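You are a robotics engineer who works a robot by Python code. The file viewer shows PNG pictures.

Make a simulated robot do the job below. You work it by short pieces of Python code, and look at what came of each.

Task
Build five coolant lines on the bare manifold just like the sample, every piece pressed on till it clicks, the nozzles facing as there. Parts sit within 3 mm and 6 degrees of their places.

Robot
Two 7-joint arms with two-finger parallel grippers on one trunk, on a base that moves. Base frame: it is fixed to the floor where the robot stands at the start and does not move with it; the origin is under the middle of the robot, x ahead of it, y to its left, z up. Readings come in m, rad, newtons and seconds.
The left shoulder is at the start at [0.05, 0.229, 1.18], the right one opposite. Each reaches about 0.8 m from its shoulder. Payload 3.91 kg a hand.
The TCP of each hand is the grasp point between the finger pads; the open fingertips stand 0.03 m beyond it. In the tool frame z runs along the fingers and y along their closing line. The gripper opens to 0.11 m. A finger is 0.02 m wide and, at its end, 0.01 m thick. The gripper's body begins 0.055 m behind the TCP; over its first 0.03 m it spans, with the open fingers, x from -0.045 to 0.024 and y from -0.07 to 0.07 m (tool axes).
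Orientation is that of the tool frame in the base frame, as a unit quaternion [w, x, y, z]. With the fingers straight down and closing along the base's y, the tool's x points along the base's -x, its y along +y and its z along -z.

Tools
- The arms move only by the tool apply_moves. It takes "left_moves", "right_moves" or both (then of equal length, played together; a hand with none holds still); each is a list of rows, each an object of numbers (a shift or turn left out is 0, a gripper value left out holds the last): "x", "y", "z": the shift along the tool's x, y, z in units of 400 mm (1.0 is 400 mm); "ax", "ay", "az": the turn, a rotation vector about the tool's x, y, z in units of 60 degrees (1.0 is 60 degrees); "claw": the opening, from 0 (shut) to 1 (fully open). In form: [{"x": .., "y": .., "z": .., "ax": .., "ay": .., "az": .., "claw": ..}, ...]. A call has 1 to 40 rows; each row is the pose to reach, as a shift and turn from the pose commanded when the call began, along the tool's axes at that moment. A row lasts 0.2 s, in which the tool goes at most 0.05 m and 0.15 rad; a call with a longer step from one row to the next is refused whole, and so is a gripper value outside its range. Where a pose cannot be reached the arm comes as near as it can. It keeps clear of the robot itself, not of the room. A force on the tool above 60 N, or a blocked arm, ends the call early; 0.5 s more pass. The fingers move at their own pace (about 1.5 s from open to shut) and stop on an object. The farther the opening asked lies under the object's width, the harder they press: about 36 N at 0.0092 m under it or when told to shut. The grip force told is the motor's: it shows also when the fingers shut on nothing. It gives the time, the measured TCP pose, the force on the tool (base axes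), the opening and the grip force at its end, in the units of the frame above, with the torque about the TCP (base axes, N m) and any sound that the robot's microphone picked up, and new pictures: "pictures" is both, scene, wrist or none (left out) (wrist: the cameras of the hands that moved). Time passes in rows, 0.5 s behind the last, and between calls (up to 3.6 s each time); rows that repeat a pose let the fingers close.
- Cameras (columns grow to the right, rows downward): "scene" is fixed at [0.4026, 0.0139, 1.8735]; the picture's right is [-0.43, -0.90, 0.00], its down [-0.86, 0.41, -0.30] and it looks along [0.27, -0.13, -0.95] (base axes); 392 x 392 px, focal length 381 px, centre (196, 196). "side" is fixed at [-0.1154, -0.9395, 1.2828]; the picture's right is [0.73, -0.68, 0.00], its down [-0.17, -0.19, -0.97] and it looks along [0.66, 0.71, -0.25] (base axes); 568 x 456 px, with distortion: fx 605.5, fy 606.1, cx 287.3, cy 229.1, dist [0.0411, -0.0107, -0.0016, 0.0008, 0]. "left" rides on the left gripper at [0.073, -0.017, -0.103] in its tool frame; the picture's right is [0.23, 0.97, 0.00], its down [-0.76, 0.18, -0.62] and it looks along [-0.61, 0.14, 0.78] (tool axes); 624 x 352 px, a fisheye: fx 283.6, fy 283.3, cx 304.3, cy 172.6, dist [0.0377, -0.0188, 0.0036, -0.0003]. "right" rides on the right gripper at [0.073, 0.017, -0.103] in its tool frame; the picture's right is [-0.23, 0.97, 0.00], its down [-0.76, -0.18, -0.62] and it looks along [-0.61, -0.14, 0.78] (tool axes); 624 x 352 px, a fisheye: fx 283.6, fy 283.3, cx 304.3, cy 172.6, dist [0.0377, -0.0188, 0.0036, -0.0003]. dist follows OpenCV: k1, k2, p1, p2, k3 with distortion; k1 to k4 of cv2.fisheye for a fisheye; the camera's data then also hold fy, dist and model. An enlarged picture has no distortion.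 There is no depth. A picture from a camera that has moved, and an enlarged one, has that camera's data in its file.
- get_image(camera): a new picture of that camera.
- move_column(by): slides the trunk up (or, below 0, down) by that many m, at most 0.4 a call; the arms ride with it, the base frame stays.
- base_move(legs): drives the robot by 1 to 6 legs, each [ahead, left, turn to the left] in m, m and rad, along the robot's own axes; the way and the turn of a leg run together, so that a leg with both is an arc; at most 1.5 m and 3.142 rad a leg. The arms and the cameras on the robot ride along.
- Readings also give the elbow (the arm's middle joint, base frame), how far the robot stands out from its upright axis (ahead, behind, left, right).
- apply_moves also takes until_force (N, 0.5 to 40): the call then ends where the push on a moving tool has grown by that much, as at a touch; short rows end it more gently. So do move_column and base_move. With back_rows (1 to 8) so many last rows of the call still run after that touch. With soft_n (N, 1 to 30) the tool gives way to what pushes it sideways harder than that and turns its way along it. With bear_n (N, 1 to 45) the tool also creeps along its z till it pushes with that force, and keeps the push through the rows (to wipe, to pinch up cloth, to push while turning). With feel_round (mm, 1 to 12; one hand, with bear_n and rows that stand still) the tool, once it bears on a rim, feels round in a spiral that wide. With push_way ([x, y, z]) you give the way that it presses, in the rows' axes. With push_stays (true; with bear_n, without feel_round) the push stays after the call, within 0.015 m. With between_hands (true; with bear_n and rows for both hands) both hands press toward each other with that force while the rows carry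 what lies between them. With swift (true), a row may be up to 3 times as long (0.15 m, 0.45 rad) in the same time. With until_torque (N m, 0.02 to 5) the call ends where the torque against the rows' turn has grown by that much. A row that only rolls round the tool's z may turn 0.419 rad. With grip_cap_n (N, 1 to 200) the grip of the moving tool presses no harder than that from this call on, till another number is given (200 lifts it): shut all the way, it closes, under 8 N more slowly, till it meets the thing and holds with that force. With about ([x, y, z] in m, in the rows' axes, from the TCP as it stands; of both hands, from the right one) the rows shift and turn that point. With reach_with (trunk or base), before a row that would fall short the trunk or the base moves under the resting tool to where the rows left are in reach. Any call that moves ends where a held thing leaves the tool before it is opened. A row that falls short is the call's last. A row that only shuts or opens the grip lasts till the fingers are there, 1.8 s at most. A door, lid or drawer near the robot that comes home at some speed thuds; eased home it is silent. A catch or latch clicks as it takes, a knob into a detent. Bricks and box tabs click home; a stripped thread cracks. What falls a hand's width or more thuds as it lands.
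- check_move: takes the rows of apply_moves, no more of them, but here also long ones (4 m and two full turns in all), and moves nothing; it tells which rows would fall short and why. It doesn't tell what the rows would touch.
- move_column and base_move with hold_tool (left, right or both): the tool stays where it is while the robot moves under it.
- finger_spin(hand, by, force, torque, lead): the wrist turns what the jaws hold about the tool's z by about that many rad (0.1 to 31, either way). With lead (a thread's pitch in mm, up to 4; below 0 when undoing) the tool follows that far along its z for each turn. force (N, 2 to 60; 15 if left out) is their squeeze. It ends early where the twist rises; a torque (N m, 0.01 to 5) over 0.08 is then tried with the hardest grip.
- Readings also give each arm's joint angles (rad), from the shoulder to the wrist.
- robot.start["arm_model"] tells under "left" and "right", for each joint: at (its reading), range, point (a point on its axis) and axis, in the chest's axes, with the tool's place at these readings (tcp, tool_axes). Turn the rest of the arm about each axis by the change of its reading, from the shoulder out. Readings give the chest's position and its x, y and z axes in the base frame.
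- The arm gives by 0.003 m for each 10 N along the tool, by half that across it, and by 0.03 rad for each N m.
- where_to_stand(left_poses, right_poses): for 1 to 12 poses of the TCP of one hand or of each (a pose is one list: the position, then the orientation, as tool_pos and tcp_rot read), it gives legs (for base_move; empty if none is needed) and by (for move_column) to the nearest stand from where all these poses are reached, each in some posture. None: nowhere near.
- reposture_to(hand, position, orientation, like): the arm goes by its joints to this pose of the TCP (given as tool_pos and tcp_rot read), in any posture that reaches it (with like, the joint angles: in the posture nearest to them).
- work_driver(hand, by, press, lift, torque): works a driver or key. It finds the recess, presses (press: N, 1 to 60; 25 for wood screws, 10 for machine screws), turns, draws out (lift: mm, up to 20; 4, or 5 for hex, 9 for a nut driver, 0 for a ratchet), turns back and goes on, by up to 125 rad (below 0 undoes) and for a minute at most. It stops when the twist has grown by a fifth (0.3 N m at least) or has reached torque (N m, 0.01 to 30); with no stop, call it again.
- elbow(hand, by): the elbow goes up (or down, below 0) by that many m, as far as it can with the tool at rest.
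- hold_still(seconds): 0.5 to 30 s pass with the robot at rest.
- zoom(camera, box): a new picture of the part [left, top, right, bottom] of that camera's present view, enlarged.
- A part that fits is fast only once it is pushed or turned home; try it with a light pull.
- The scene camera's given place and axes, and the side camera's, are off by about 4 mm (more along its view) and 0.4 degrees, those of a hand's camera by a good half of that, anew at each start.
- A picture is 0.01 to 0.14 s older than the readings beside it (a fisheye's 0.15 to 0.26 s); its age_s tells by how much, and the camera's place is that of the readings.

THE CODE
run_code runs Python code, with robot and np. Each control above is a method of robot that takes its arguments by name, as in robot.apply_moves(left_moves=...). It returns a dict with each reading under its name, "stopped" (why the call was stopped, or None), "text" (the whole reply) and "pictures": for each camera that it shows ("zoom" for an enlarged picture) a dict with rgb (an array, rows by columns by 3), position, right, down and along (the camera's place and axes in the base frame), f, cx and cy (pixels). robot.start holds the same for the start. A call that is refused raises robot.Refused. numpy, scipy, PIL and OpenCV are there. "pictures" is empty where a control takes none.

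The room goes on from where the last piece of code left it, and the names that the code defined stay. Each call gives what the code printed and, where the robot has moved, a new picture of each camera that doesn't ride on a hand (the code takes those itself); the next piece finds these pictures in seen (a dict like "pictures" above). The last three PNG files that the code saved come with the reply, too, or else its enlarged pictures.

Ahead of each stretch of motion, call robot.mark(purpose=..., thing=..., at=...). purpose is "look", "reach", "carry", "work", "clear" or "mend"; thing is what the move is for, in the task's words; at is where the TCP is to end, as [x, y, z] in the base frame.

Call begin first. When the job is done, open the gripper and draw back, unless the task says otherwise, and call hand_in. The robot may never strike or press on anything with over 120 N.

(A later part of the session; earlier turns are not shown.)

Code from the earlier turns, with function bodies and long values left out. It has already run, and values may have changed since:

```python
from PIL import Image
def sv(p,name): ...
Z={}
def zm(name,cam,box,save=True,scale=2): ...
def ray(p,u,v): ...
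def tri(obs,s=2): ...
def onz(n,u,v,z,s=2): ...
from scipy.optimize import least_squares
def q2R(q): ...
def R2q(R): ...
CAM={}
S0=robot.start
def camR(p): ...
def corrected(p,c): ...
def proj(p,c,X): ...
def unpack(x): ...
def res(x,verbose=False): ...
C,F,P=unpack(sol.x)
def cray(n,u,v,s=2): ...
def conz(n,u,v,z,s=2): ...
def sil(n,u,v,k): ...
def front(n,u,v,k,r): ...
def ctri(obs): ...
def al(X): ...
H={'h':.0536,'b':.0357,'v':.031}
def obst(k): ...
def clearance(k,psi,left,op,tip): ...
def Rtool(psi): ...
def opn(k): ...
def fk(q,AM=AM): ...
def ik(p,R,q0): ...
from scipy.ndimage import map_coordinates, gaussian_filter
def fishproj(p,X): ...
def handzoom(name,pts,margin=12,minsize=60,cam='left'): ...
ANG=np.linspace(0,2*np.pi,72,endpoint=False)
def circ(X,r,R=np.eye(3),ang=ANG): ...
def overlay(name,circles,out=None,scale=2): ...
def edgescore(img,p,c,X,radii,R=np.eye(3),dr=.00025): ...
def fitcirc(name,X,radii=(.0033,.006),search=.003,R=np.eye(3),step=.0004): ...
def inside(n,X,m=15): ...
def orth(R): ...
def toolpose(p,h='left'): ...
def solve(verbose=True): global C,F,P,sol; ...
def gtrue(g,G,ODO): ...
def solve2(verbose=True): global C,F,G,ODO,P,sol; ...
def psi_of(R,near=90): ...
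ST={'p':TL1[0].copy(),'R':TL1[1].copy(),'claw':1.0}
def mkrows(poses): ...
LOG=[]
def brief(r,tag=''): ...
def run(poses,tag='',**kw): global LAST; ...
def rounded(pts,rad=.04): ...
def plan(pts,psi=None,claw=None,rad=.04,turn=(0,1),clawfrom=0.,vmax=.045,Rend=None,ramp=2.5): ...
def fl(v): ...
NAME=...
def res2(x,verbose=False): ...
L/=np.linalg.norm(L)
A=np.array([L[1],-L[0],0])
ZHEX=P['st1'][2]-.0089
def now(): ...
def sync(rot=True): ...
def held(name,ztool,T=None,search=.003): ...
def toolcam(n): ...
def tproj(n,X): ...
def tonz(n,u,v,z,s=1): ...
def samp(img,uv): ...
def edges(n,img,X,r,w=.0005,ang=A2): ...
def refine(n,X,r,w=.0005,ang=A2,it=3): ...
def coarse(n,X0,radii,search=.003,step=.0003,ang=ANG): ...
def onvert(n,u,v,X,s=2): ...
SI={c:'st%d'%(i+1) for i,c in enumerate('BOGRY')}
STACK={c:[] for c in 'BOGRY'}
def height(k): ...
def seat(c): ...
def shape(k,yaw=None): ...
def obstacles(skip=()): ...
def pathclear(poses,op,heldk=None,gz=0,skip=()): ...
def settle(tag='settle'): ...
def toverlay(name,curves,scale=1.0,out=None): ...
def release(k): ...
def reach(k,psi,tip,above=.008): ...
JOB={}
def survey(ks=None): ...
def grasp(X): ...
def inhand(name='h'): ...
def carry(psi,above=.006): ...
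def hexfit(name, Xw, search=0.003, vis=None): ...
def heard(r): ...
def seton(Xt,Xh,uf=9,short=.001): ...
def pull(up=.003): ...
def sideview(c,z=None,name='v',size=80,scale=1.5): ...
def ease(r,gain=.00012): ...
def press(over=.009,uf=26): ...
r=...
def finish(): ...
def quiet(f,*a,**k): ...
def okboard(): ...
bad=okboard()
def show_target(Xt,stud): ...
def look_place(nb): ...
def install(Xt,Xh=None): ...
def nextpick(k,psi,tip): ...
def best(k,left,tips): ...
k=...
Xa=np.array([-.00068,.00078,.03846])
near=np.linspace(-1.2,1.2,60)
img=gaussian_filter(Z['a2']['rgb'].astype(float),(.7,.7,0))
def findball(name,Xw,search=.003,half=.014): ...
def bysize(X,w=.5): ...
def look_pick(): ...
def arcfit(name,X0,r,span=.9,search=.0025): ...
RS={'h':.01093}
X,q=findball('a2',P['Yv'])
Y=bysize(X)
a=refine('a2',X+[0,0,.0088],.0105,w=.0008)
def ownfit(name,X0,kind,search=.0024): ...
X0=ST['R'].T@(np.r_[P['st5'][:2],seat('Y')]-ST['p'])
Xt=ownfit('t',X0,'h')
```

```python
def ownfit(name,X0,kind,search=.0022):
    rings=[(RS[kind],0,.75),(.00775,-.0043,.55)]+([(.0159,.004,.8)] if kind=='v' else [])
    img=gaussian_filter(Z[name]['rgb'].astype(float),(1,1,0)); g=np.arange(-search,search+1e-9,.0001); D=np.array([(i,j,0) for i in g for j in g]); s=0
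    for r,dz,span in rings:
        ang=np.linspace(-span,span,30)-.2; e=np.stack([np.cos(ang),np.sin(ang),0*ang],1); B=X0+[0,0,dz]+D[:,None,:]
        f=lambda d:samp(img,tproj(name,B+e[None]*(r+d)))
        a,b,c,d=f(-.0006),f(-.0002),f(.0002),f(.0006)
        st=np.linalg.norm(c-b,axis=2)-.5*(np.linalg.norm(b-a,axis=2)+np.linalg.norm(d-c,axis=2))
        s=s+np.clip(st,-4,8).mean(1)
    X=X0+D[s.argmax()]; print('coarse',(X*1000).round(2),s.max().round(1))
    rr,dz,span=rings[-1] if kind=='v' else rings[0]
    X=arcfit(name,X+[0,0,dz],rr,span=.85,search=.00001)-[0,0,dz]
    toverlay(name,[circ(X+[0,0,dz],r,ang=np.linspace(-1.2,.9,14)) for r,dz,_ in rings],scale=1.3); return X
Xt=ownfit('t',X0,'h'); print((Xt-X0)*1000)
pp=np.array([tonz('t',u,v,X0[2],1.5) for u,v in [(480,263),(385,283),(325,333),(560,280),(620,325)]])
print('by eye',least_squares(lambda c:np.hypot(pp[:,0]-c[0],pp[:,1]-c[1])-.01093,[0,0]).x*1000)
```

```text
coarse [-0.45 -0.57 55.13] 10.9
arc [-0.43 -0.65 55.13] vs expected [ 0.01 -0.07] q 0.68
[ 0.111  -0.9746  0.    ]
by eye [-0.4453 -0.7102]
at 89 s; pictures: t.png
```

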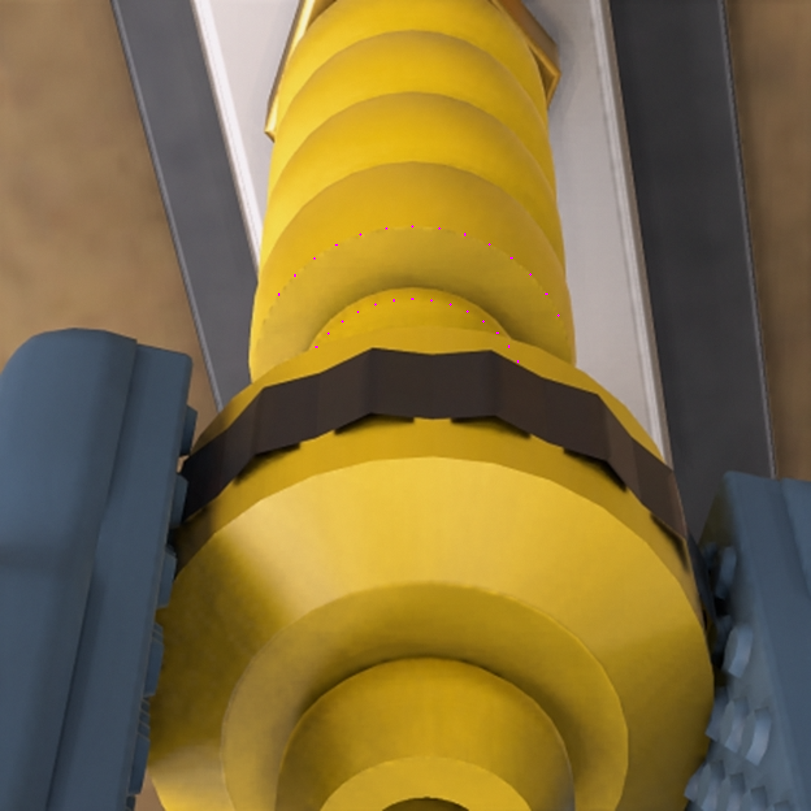

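```python
def ownfit(name,X0,kind,search=.0022):
    rings=[(RS[kind],0,.75),(.0077,-.0026,.55)]+([(.0159,.004,.8)] if kind=='v' else [])
    img=gaussian_filter(Z[name]['rgb'].astype(float),(1,1,0)); g=np.arange(-search,search+1e-9,.0001); D=np.array([(i,j,0) for i in g for j in g]); s=0
    for r,dz,span in rings:
        ang=np.linspace(-span,span,30)-.2; e=np.stack([np.cos(ang),np.sin(ang),0*ang],1); B=X0+[0,0,dz]+D[:,None,:]
        f=lambda d:samp(img,tproj(name,B+e[None]*(r+d)))
        a,b,c,d=f(-.0006),f(-.0002),f(.0002),f(.0006)
        st=np.linalg.norm(c-b,axis=2)-.5*(np.linalg.norm(b-a,axis=2)+np.linalg.norm(d-c,axis=2))
        s=s+np.clip(st,-4,8).mean(1)
    X=X0+D[s.argmax()]; print('coarse',(X*1000).round(2),s.max().round(1))
    rr,dz,span=rings[-1] if kind=='v' else rings[0]
    X=arcfit(name,X+[0,0,dz],rr,span=.85,search=.00001)-[0,0,dz]
    toverlay(name,[circ(X+[0,0,dz],r,ang=np.linspace(-1.2,.9,14)) for r,dz,_ in rings],scale=1.2); return X
install(Xt); X=nextpick('Gb',122,.012)
```

```text
shift mm [-0.27 -0.52]
set on t 91.1 pos [ 0.7115 -0.015   0.997 ] err mm [-0.8  0.8  0.2] rot mrad [-6. -3. -1.] F [2.8, -0.2, 0.7] M [-0.03, -0.1, 0.0] w 0.0307 36.6 | None ["left joints allow a turn about the tool's z of: [1.571, -4.363]", 'heard: snap']
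above seat mm 1.2 0.6
press t 92.4 pos [ 0.7115 -0.0151  0.997 ] err mm [-1.2  0.7 10.2] rot mrad [-4. -2. -1.] F [-0.7, 2.3, 22.6] M [0.09, 0.19, -0.01] w 0.0307 35.9 | None ["left joints allow a turn about the tool's z of: [1.571, -4.363]"]
above seat mm 1.2 0.6
pull t 93.2 pos [ 0.7118 -0.015   0.9971] err mm [-0.9  0.8 -1.7] rot mrad [-3.  0. -1.] F [0.4, -0.8, -2.7] M [-0.06, -0.06, 0.0] w 0.0307 35.8 | None ["left joints allow a turn about the tool's z of: [1.571, -4.363]"]
above seat mm 1.3 0.9
release t 95.0 pos [ 0.7117 -0.0167  1.035 ] err mm [-1.  -0.9 -1.1] rot mrad [-3.  0. -1.] F [0.1, 0.6, 0.5] M [0.02, 0.0, -0.01] w 0.0434 0.0 | None ["left joints allow a turn about the tool's z of: [1.571, -4.189]"]
changed or hidden: {}
reach Gb 12 rows; clearance (0.0111, 'Gb', 'row', 11, 'item', 0) every row is in reach
hover t 97.9 pos [ 0.6612 -0.306   0.9503] err mm [ 0.2 -0.2 -1.6] rot mrad [-2.  1.  2.] F [-0.4, -0.3, 0.2] M [-0.03, 0.01, -0.03] w 0.0317 0.1 | None ["left joints allow a turn about the tool's z of: [3.142, -2.967]"]
settle read-cmd [ 0.2  0.1 -1.6] cam-cmd [-0.8 -1.2 -1.6] rot [-1.   1.6  2.5] F [-0.1, -0.4, 0.2] q [1.349, 0.393, -1.414, 1.59, -1.773, 1.644, 0.161] elbow [0.6245, -0.0078, 1.1244]
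a2 tool mm [-1.15 -0.11 36.72] vs expected [-0.77  0.21] score 14.8 rin 3.498 (0.95) rout 6.028 (0.46) dz by size -0.41
at 98 s; pictures: scene, side, a.png
```

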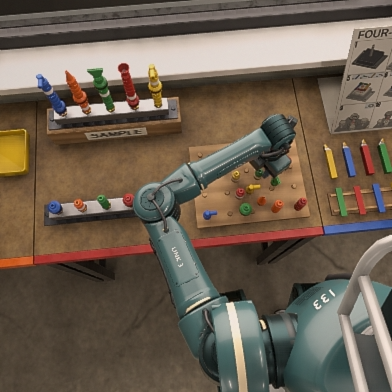

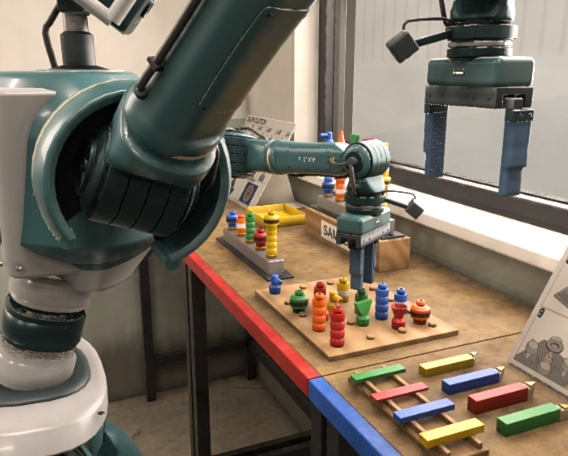

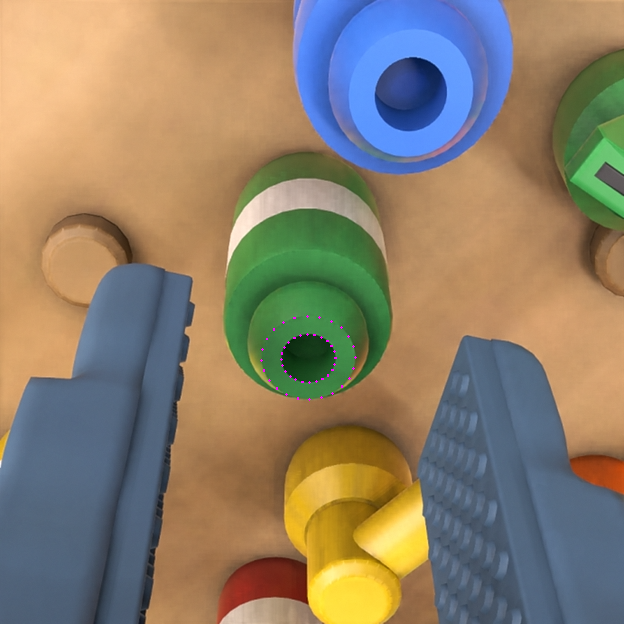

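```python
def look_place(nb=None):
    c=JOB['k'][0]
    if JOB['k'][1]!='n':
        inhand(); JOB['held']=bysize(JOB['held'],.3)
    X0=ST['R'].T@(np.r_[P[SI[c]][:2],seat(c)]-ST['p']); Xp=X0
    if nb:
        Xw=np.r_[P[SI[nb]][:2],seat(nb)+.0088]; Xn,q=findball('n',Xw)
        if q>.7: Xp=X0+Xn-ST['R'].T@(Xw-ST['p']); print('target by neighbour',(Xp*1000).round(2))
    T=now(); handzoom('t',[T[0]+T[1]@(X0+[sx*.02,sy*.02,-.004]) for sx in(1,-1) for sy in(1,-1)],margin=4)
    Xt=ownfit('t',Xp,STACK[c][-1][1],search=.0012 if Xp is not X0 else .0022)
    return Xt if Xp is X0 else (Xt+Xp)/2
a=refine('a2',X+[0,0,.0088],.0112,w=.0005,ang=np.linspace(-1.2,1.2,60)); print('band shoulder',a[0]*1000,a[1]*1000,a[2],X*1000)
grasp(X); carry(122); Xt=look_place('R'); print(Xt*1000,JOB['held']*1000)
```

```text
band shoulder [-1.45   -0.0001 45.3172] 11.291941175980748 0.2434250394174292 [-1.0439 -0.138  36.5172]
descent clearance (0.004, 'Gb', 'row', 3, 'item', 1)
grasp t 100.2 pos [ 0.6593 -0.305   0.9115] err mm [-1.7  0.8  0.1] rot mrad [-2.  1.  2.] F [-0.2, -0.2, 0.3] M [-0.01, 0.0, 0.03] w 0.0206 35.8 | None ["left joints allow a turn about the tool's z of: [3.142, -2.967]"]
gz 0.0423 cam-cmd [-3.2  0.6  1.1]
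carry Gb 16 rows; clearance (0.0133, 'Yn', 'row', 0, 'item', 0) every row is in reach
carry t 103.9 pos [0.7529 0.1072 1.0137] err mm [-1.7  1.9  0.2] rot mrad [-2.  1.  2.] F [0.2, 0.0, 0.1] M [-0.03, 0.0, 0.02] w 0.0206 35.7 | None ["left joints allow a turn about the tool's z of: [2.094, -3.665]"]
settle read-cmd [-1.6  1.7  0. ] cam-cmd [-1.5  2.9 -0.1] rot [0.1 2.2 2.3] F [-0.5, 1.1, 0.0] q [1.358, 1.388, -1.274, 1.625, -1.604, 1.66, -0.782] elbow [0.4924, 0.2505, 1.1744]
h tool mm [ 1.23 -0.04 -2.21] vs expected [ 1.23 -0.04] score 16.5 rin 3.479 (0.97) rout 5.973 (0.78) dz by size 0.45
n tool mm [56.23 33.69 71.  ] vs expected [-0.13  0.44] score 19.0 rin 3.501 (0.97) rout 6.017 (0.93) dz by size -0.43
target by neighbour [ 1.81 -0.35 57.18]
coarse [ 1.41 -0.35 57.18] 14.5
arc [ 1.49 -0.36 57.18] vs expected [ 0.08 -0.01] q 0.51
[ 1.6511 -0.356  57.1787] [ 1.1309 -0.0192 -2.0719]
at 104 s; pictures: scene, side, t.png
```

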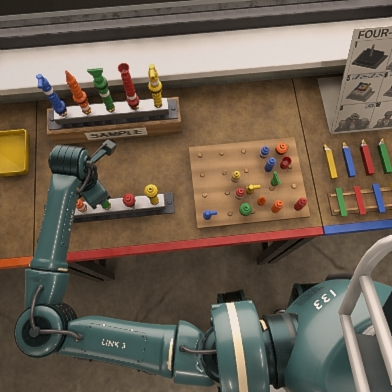

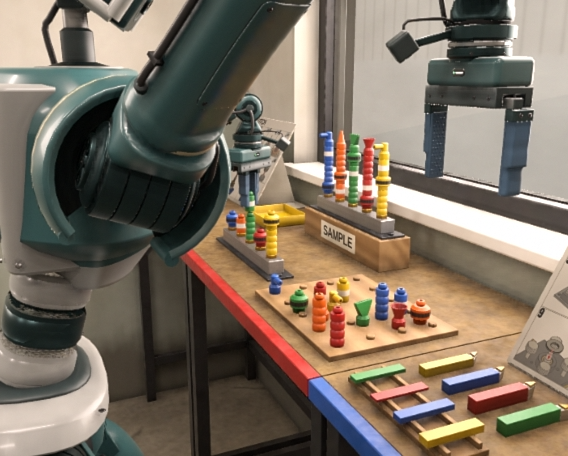

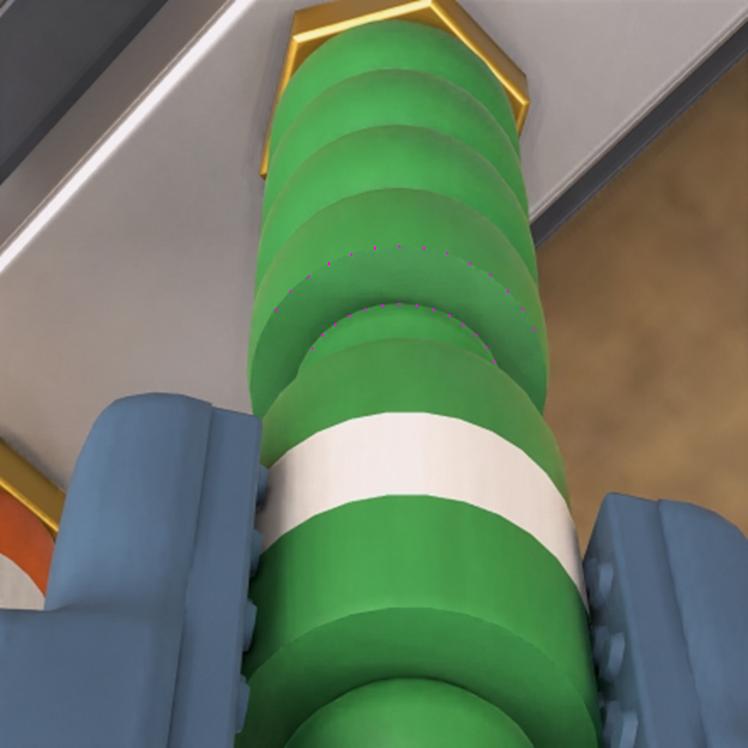

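```python
RS['b']=.01093
install(Xt)
k=JOB['k']; STACK[k[0]].append(k)
robot.mark(purpose='clear',thing=NAME[k],at=fl(ST['p']+[0,0,.06]))
run([(ST['p'].copy(),ST['R'],(opn(k)+.002)/.11)],'open')
r=robot.move_column(by=0.06); ST['p'][2]+=.06; brief(r,'column'); print(r['trunk travel left (down, up)'],r['left_elbow'])
bad=okboard(); assert 'Rb' not in bad
_opn=opn
def opn(k): return .030 if k in('Rb','Bh') else _opn(k)
reach('Rb',140,.012); X=look_pick()
```

```text
shift mm [ 0.52 -0.34]
set on t 106.0 pos [0.7541 0.1072 1.0018] err mm [0.2 0.6 2.2] rot mrad [-3. -1.  1.] F [-0.8, 0.5, 3.7] M [-0.02, 0.0, 0.02] w 0.0206 35.9 | None ["left joints allow a turn about the tool's z of: [2.094, -3.665]"]
above seat mm 3.2 3.2
press t 107.3 pos [0.7531 0.1063 1.0001] err mm [-0.8 -0.3 10.5] rot mrad [ -2. -10.   1.] F [-0.5, 0.8, 19.6] M [0.01, 0.1, 0.03] w 0.0206 36.2 | None ["left joints allow a turn about the tool's z of: [2.094, -3.665]", 'heard: snap, pop']
above seat mm 1.5 0.6
pull t 108.2 pos [0.7554 0.1071 1.0015] err mm [ 1.5  0.5 -0.1] rot mrad [-6.  1. -0.] F [-0.2, -1.5, -1.0] M [-0.05, 0.03, -0.03] w 0.0206 36.3 | None ["left joints allow a turn about the tool's z of: [2.094, -3.665]"]
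above seat mm 2.9 3.1
Traceback (most recent call last):
  File "code56", line 3, in <module>
    install(Xt)
    ~~~~~~~^^^^
  File "code45", line 7, in install
    r=pull(); assert r['left_wrist_force'][2]<-2,'pull not felt'
                     ^^^^^^^^^^^^^^^^^^^^^^^^^^^
AssertionError: pull not felt
at 108 s; pictures: scene, side
```

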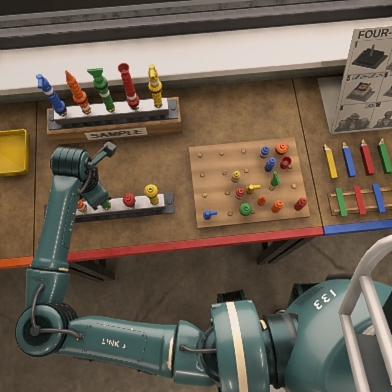

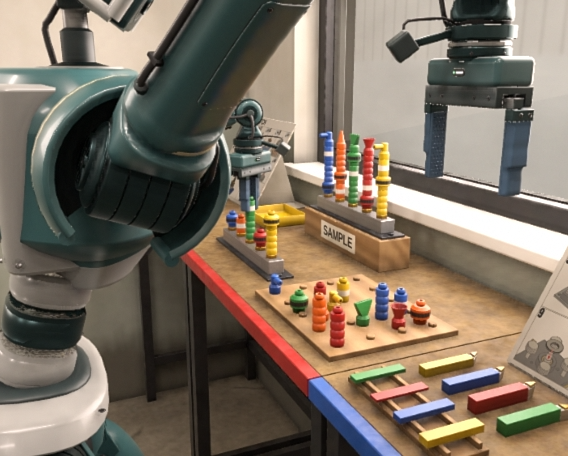

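```python
print(LOG[-2][1][-300:]); 
X=np.r_[P['st3'][:2],seat('G')-.01]; u,v=proj(S0['pictures']['side'],C['side'],X); zm('v','side',[int(u-47),int(v-38),int(u+47),int(v+38)],scale=2); CAM['v']='side'
T=now(); X0=np.array([0,0,.05]); handzoom('t',[T[0]+T[1]@(X0+[sx*.022,sy*.022,0]) for sx in(1,-1) for sy in(1,-1)],margin=4); Image.fromarray(Z['t']['rgb']).resize((936,936),Image.BICUBIC).save('t.png')
inhand()
```

```text
f: [2.094, -3.665]
trunk travel left (down, up): [-0.405, 0.098]
robot x, y, heading: [0.1964, -0.207, -0.34]
stands out: [0.499, 0.295, 0.584, 0.518]
chest position: [0.1947, -0.2071, 1.1875]
chest axes: [[0.9425, -0.3341, 0.0014], [0.3341, 0.9425, 0.0016], [-0.0018, -0.0011, 1.0]]
heard: snap, pop
v 5.97 times; it has an f, cx and cy of its own (453, 568, 3) 3612.8 506.4 280.6
h tool mm [ 1.22 -0.05 -2.21] vs expected [ 1.22 -0.05] score 15.6 rin 3.480 (0.96) rout 5.974 (0.77) dz by size 0.42
at 108 s; pictures: v.png, t.png
```

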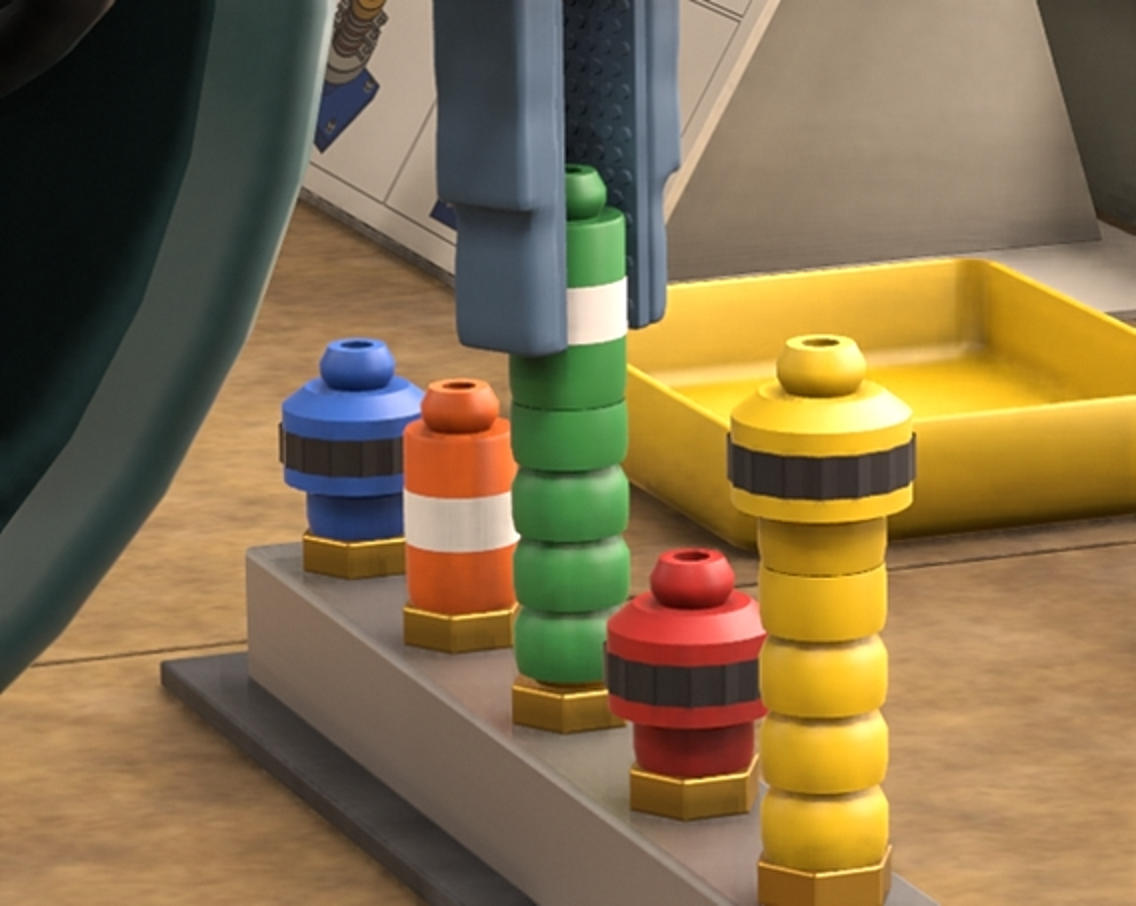

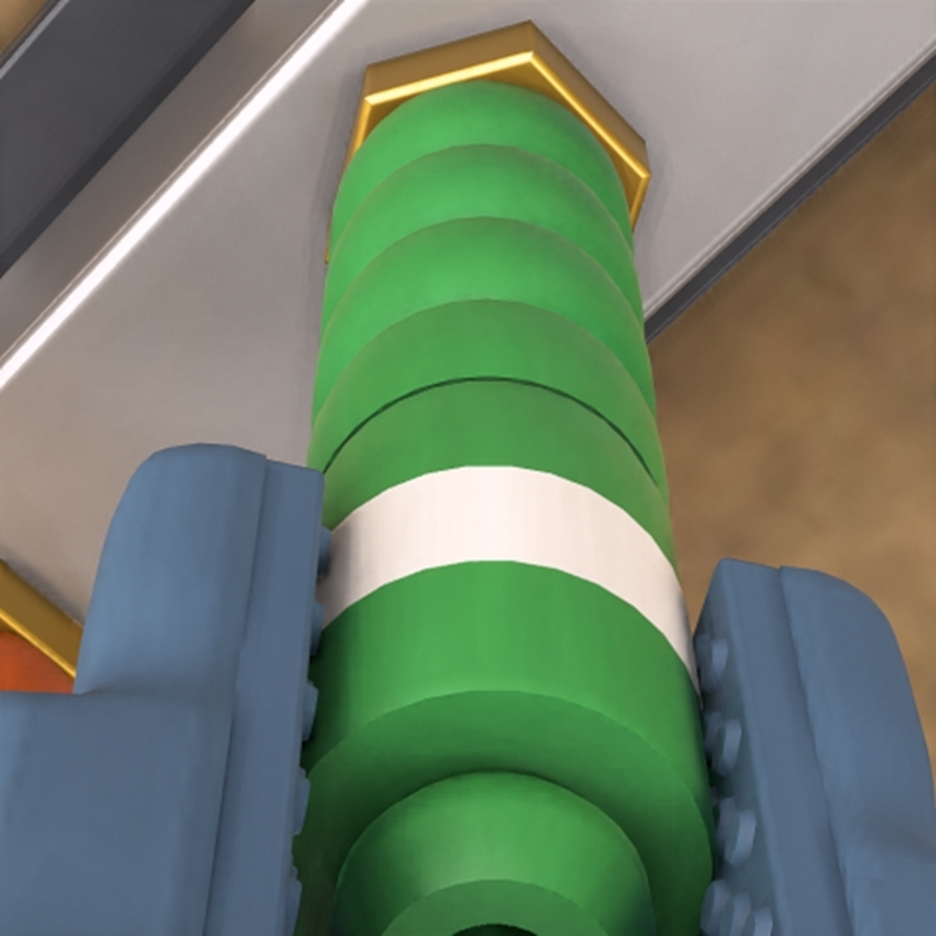

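```python
robot.mark(purpose='mend',thing='green hose piece',at=fl(np.r_[P['st3'][:2],JOB['zs']]))
up=ST['p']+[0,-.0002,.015]
r=run(plan([up],vmax=.006,ramp=1.5),'lift'); settle()
X=np.r_[P['st3'][:2],seat('G')-.02]; u,v=proj(S0['pictures']['side'],C['side'],X); zm('v','side',[int(u-47),int(v-38),int(u+47),int(v+38)],scale=2)
Xt=ST['R'].T@(np.r_[P['st3'][:2],ZHEX]-ST['p']); print(Xt*1000)
T=now(); handzoom('t',[T[0]+T[1]@(Xt+[sx*.018,sy*.018,-.008]) for sx in(1,-1) for sy in(1,-1)],margin=4)
dirs=np.array([ST['R'].T@(np.cos(a)*A+np.sin(a)*L) for a in np.arange(6)*np.pi/3])
toverlay('t',[Xt+dirs*.0128,circ(Xt,.0076,ang=ANG[::3]),circ(np.r_[JOB['held'][:2],JOB['gz']+H['h']],.0109,ang=np.linspace(-1,1,9))],scale=1.6)
```

```text
lift t 109.3 pos [0.7546 0.1058 1.016 ] err mm [ 0.7 -0.6 -0.6] rot mrad [-2.  0. -0.] F [0.9, 0.1, -0.4] M [0.02, 0.01, 0.02] w 0.0206 36.4 | None ["left joints allow a turn about the tool's z of: [2.094, -3.665]"]
settle read-cmd [ 0.7 -0.7 -0.8] cam-cmd [-0.8  0.1 -1.8] rot [0.2 1.2 1.3] F [-0.1, -0.4, -0.5] q [1.353, 1.384, -1.258, 1.623, -1.604, 1.672, -0.78] elbow [0.4901, 0.249, 1.1775]
v 5.97 times; it has an f, cx and cy of its own (453, 568, 3) 3612.8 506.4 250.8
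[  1.0471  -0.6884 112.9076]
at 110 s; pictures: scene, side, v.png, t.png
```

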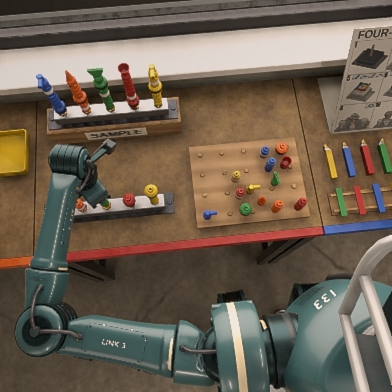

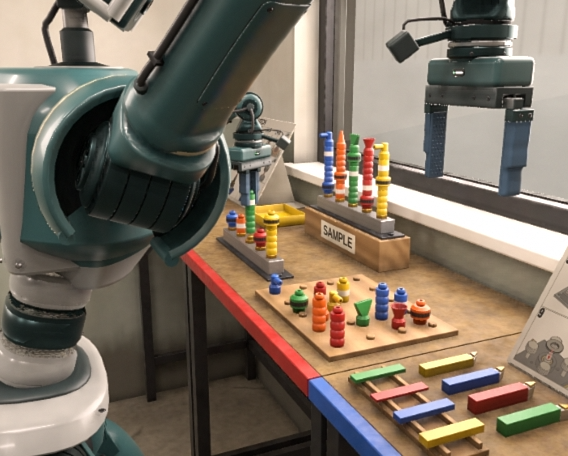

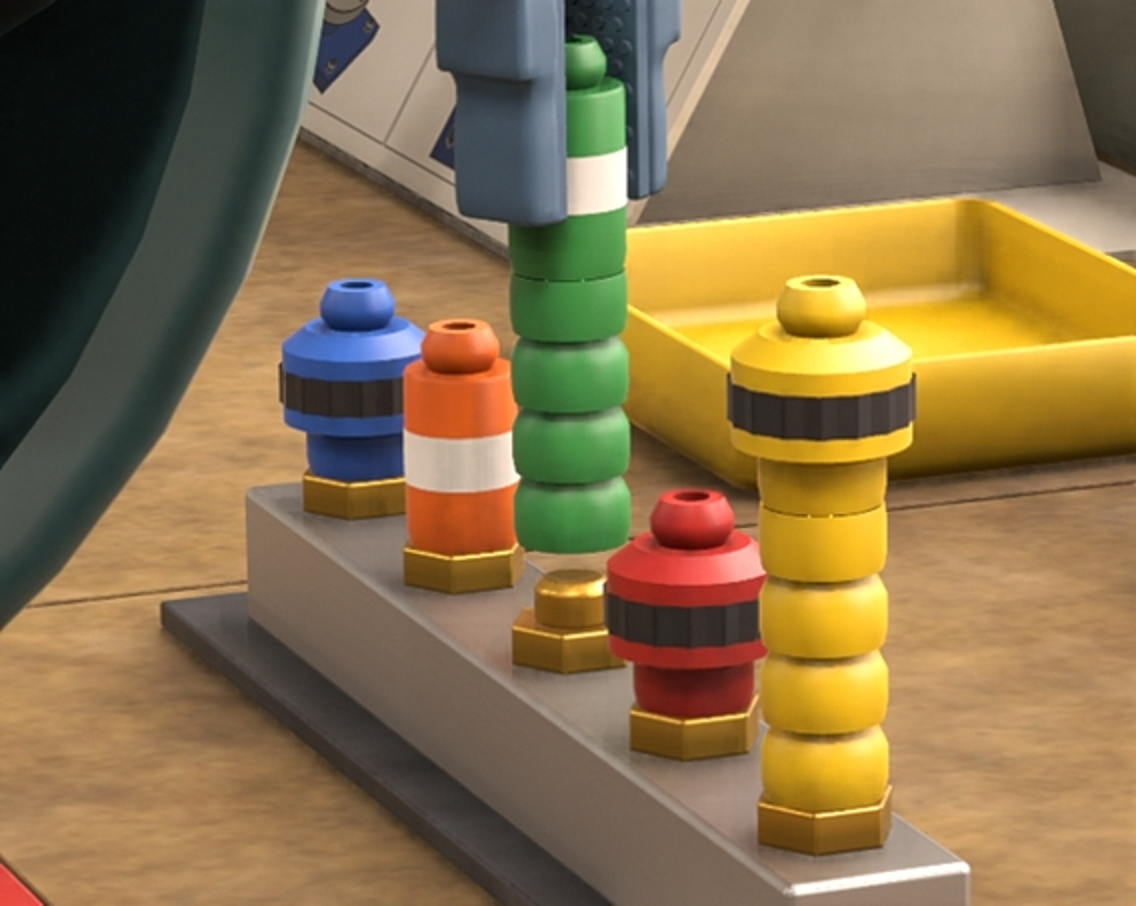

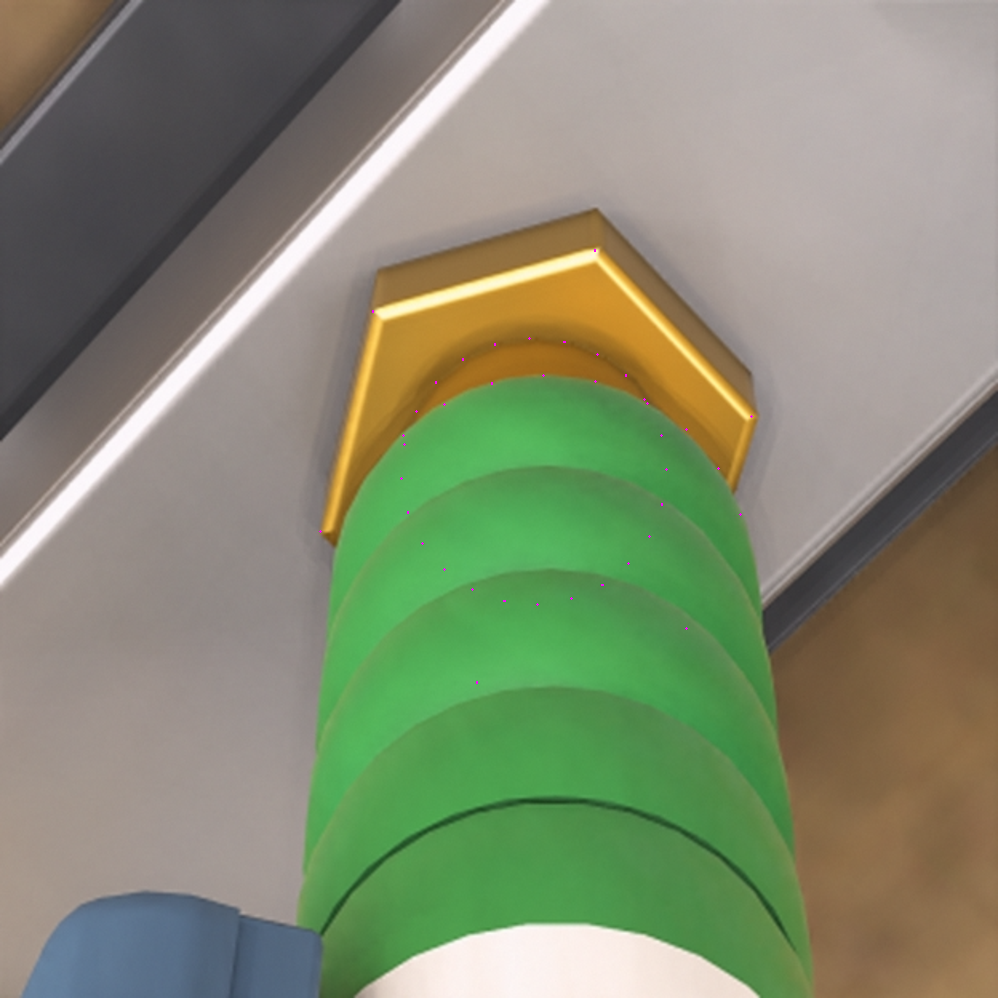

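```python
def basemoment(r):
    Fv=np.array(r['left_wrist_force']); h=JOB['zs']-ZHEX; return np.array(r['left_moment'][:2])+h*np.array([-Fv[1],Fv[0]])
def creep(r,step=.0016,maxF=22,maxn=9):
    for i in range(maxn):
        if heard(r): break
        if r['left_wrist_force'][2]>maxF: break
        Fxy=np.array(r['left_wrist_force'][:2]); e=np.clip(Fxy*.00012,-.0006,.0006) if np.linalg.norm(Fxy)>1.2 else np.zeros(2)
        r=run([(ST['p']+np.r_[e,-step],ST['R'],None)],'creep'); print('   base moment',basemoment(r).round(2),'cmd-zs',round((ST['p'][2]-JOB['zs'])*1000,1))
    return r
k=JOB['k']; zs=JOB['zs']; xy=(ST['p']+ST['R']@np.array([-.00035,-.0005,0]))[:2]
poses=[(np.r_[xy,z],ST['R'],None) for z in np.linspace(ST['p'][2],zs+.002,8)[1:]]
r=run(poses,'set on',until_force=6); assert not r['stopped']
print('   base moment',basemoment(r).round(2))
r=creep(r)
X=np.r_[P['st3'][:2],seat('G')-.02]; u,v=proj(S0['pictures']['side'],C['side'],X); zm('v','side',[int(u-47),int(v-38),int(u+47),int(v+38)],scale=2);
```

```text
set on t 111.6 pos [0.7556 0.1066 1.0014] err mm [ 1.4 -0.   0.8] rot mrad [-2. -0. -1.] F [1.5, -0.2, 0.0] M [-0.05, 0.0, 0.01] w 0.0206 36.0 | None ["left joints allow a turn about the tool's z of: [2.094, -3.665]"]
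   base moment [-0.03  0.14]
creep t 112.1 pos [0.7539 0.1074 1.002 ] err mm [-0.5  0.8  3. ] rot mrad [-2.  3. -1.] F [-0.4, 0.1, 2.1] M [0.01, 0.03, -0.03] w 0.0206 36.2 | None ["left joints allow a turn about the tool's z of: [2.094, -3.665]"]
   base moment [ 0.   -0.01] cmd-zs 0.4
creep t 112.7 pos [0.7551 0.1059 1.0004] err mm [ 0.7 -0.7  3. ] rot mrad [-2. -0. -1.] F [-0.2, -0.2, 1.9] M [0.03, 0.03, 0.03] w 0.0206 35.7 | None ["left joints allow a turn about the tool's z of: [2.094, -3.665]"]
   base moment [0.05 0.01] cmd-zs -1.2
creep t 113.0 pos [0.755  0.1059 1.0004] err mm [ 0.6 -0.7  4.6] rot mrad [-2. -0. -1.] F [-1.2, -0.9, 4.3] M [-0.01, 0.01, -0.01] w 0.0206 36.6 | None ["left joints allow a turn about the tool's z of: [2.094, -3.665]"]
   base moment [ 0.08 -0.11] cmd-zs -2.8
creep t 113.4 pos [0.7549 0.1058 1.0004] err mm [ 0.6 -0.7  6.2] rot mrad [-0. -1. -1.] F [-0.3, 0.2, 8.3] M [0.09, 0.02, 0.0] w 0.0206 36.1 | None ["left joints allow a turn about the tool's z of: [2.094, -3.665]"]
   base moment [ 0.07 -0.01] cmd-zs -4.4
creep t 113.8 pos [0.7547 0.1056 1.0004] err mm [ 0.4 -0.9  7.8] rot mrad [ 2. -5.  1.] F [0.8, 1.4, 9.9] M [0.09, -0.02, 0.0] w 0.0206 35.9 | None ["left joints allow a turn about the tool's z of: [2.094, -3.665]"]
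   base moment [-0.04  0.06] cmd-zs -6.0
creep t 114.1 pos [0.755  0.1056 1.0004] err mm [ 0.6 -1.1  9.4] rot mrad [-0. -1.  2.] F [-2.0, 1.9, 14.6] M [0.12, 0.11, 0.0] w 0.0206 36.5 | None ["left joints allow a turn about the tool's z of: [2.094, -3.665]"]
   base moment [-0.06 -0.08] cmd-zs -7.6
creep t 114.6 pos [0.7548 0.1057 1.0004] err mm [ 0.7 -1.2 11. ] rot mrad [ 0. -4.  2.] F [-0.5, 1.7, 18.8] M [0.12, 0.11, 0.01] w 0.0206 36.2 | None ["left joints allow a turn about the tool's z of: [2.094, -3.665]"]
   base moment [-0.04  0.06] cmd-zs -9.2
creep t 115.0 pos [0.7547 0.1057 1.0004] err mm [ 0.6 -1.4 12.6] rot mrad [ 1. -3.  2.] F [-0.3, 2.5, 19.7] M [0.09, 0.13, -0.04] w 0.0206 36.7 | None ["left joints allow a turn about the tool's z of: [2.094, -3.665]"]
   base moment [-0.15  0.1 ] cmd-zs -10.8
creep t 115.5 pos [0.7546 0.1059 1.0004] err mm [ 0.6 -1.5 14.2] rot mrad [-4. -6. -1.] F [0.1, -0.7, 22.9] M [0.03, 0.12, 0.03] w 0.0206 36.0 | None ["left joints allow a turn about the tool's z of: [2.094, -3.665]"]
   base moment [0.1  0.13] cmd-zs -12.4
v 5.97 times; it has an f, cx and cy of its own (453, 568, 3) 3612.8 506.4 250.8
at 116 s; pictures: scene, side, v.png
```

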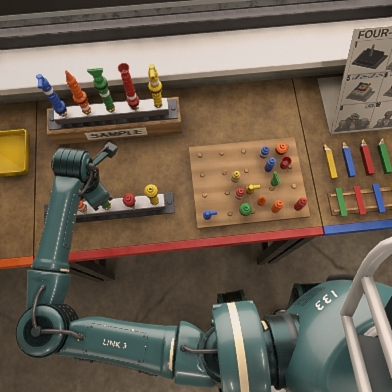

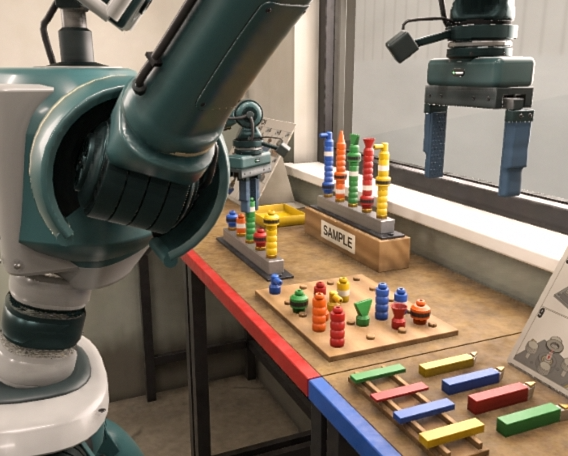

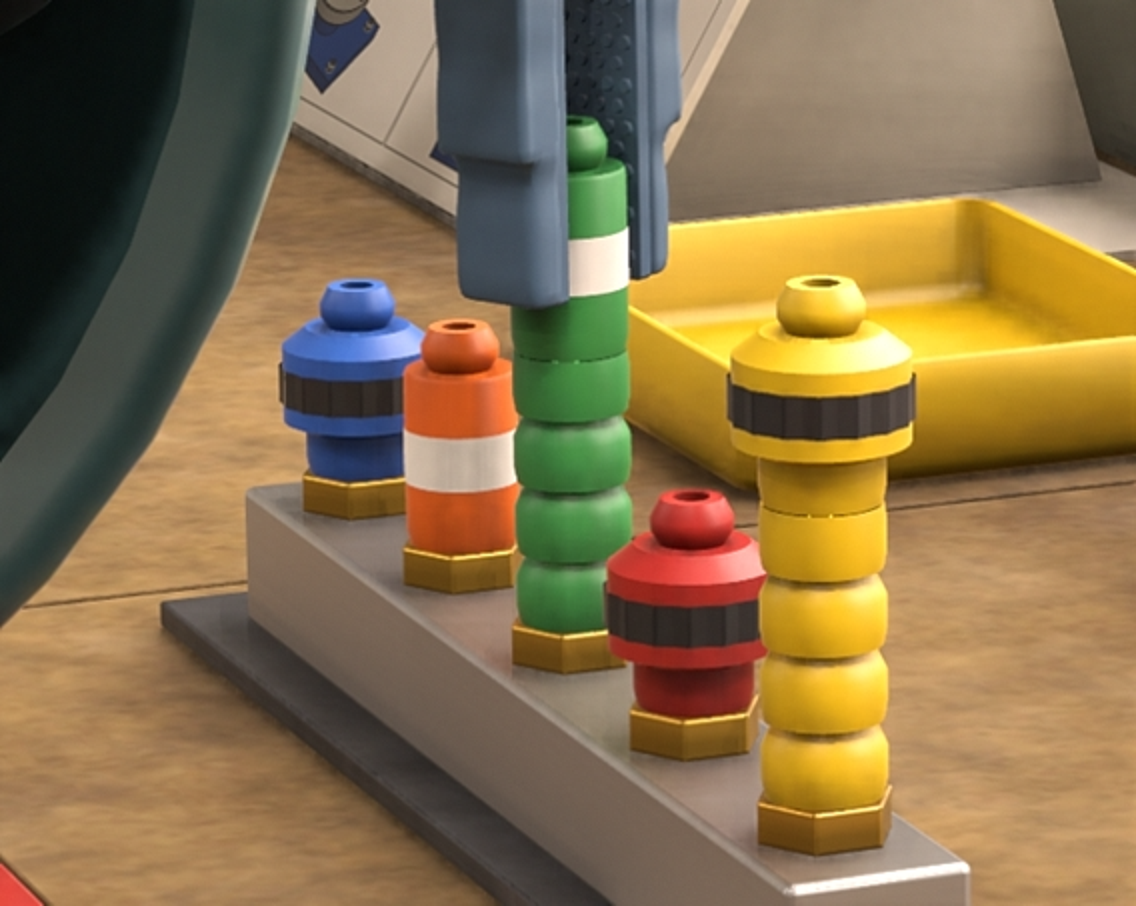

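```python
z0=ST['p'][2]; xy0=ST['p'][:2].copy(); xy1=np.array([.7544,.1066])
poses=[(np.r_[xy0+(xy1-xy0)*w,z0+(zs+.0022-z0)*w],ST['R'],None) for w in (.25,.55,.8,.93,1,1)]
r=run(poses,'pull'); print(basemoment(r).round(2))
for t,x in LOG[-12:]: print(t,[l for l in x.split('\n') if 'heard' in l])
zm('v','side',[int(u-47),int(v-38),int(u+47),int(v+38)],scale=2);
```

```text
pull t 116.9 pos [0.7554 0.1056 1.0034] err mm [ 1.  -1.   2.6] rot mrad [-0. -1. -1.] F [-0.2, 0.1, 0.2] M [0.0, 0.0, -0.02] w 0.0206 36.4 | None ["left joints allow a turn about the tool's z of: [2.094, -3.665]"]
[-0.01 -0.02]
lift []
set on []
creep []
creep []
creep []
creep []
creep []
creep []
creep []
creep []
creep []
pull []
v 5.97 times; it has an f, cx and cy of its own (453, 568, 3) 3612.8 506.4 250.8
at 117 s; pictures: scene, side, v.png
```

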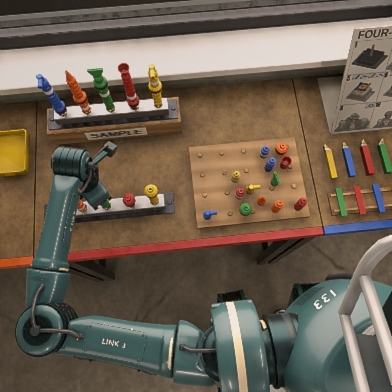

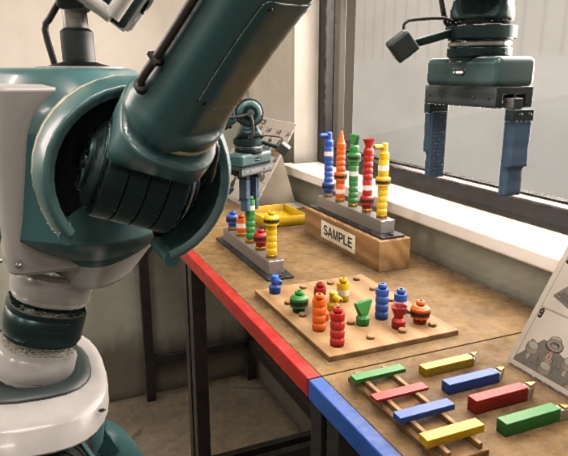

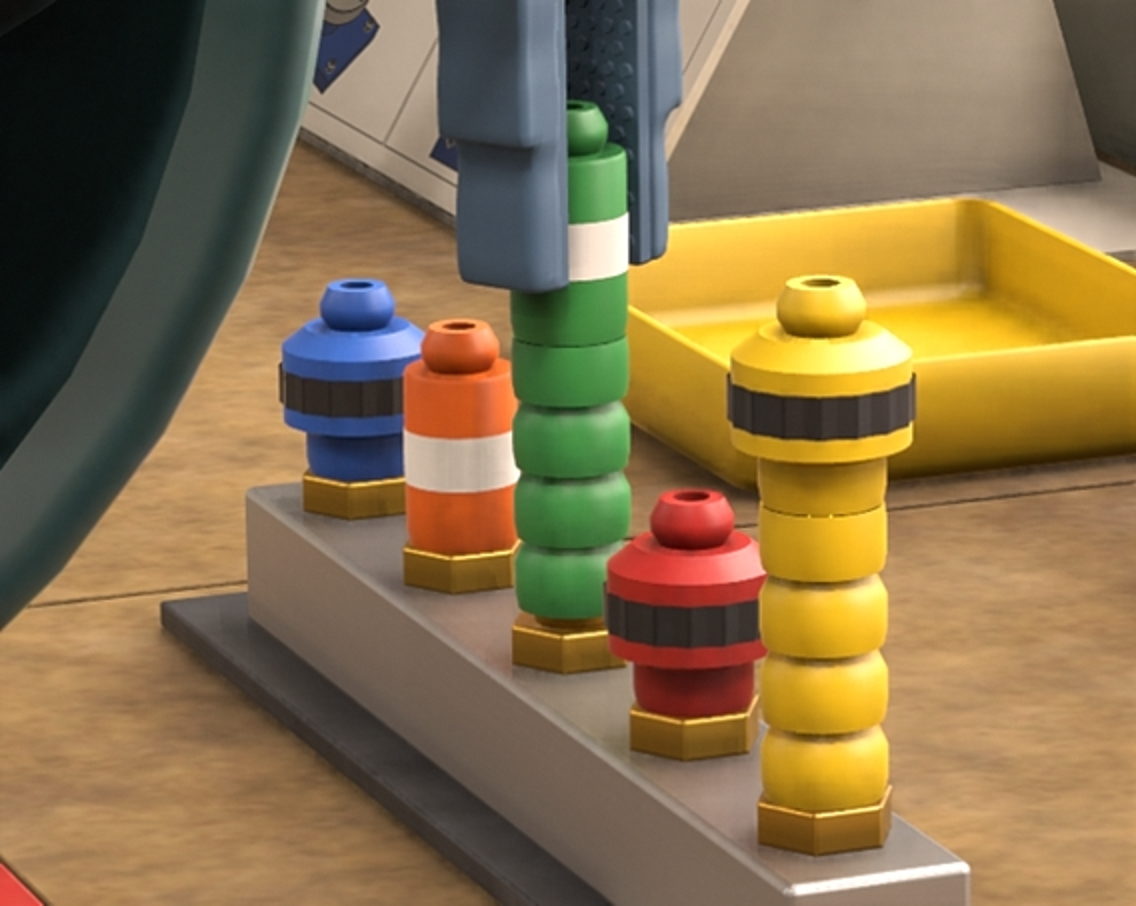

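```python
robot.mark(purpose='mend',thing='green hose piece',at=fl(np.r_[P['st3'][:2],JOB['zs']]))
ST['p'][2]+=.0012
xy=ST['p'][:2].copy()
poses=plan([np.r_[xy,zs+.045]],vmax=.015,ramp=2)
run(poses,'lift')
poses=plan([np.r_[xy,zs+.015]],vmax=.012,ramp=1.5)
run(poses,'lower'); settle()
def studview(c,depth):
    Xt=ST['R'].T@(np.r_[P[SI[c]][:2],ZHEX]-ST['p']); print(Xt*1000)
    T=now(); handzoom('t',[T[0]+T[1]@(Xt+[sx*.018,sy*.018,-.008]) for sx in(1,-1) for sy in(1,-1)],margin=4)
    dirs=np.array([ST['R'].T@(np.cos(a)*A+np.sin(a)*L) for a in np.arange(6)*np.pi/3])
    toverlay('t',[Xt+dirs*.0128,circ(Xt,.0076,ang=ANG[::3]),circ(np.r_[JOB['held'][:2],depth],.0109,ang=np.linspace(-1,1,9))],scale=1.6); return Xt
Xt=studview('G',JOB['gz']+H['h'])
zm('v','side',[int(u-47),int(v-38),int(u+47),int(v+38)],scale=2);
```

```text
lift t 118.2 pos [0.7535 0.1066 1.0436] err mm [-0.9  0.   0. ] rot mrad [-0. -1. -1.] F [-1.2, 0.0, -0.5] M [0.01, 0.01, 0.01] w 0.0206 35.9 | None ["left joints allow a turn about the tool's z of: [2.094, -3.665]"]
lower t 119.4 pos [0.7553 0.1062 1.0139] err mm [ 0.9 -0.4  0.3] rot mrad [-0. -1. -1.] F [-0.5, -0.6, 0.1] M [-0.01, 0.0, 0.0] w 0.0206 36.2 | None ["left joints allow a turn about the tool's z of: [2.094, -3.665]"]
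settle read-cmd [ 0.8 -0.3  0.4] cam-cmd [-0.9  2.2 -0.8] rot [ 0.3  0.1 -0.3] F [-0.3, 0.7, 0.6] q [1.326, 1.384, -1.234, 1.623, -1.609, 1.67, -0.784] elbow [0.4916, 0.2518, 1.1736]
[  2.0735   0.0742 110.739 ]
v 5.97 times; it has an f, cx and cy of its own (453, 568, 3) 3612.8 506.4 250.8
at 120 s; pictures: scene, side, t.png, v.png
```

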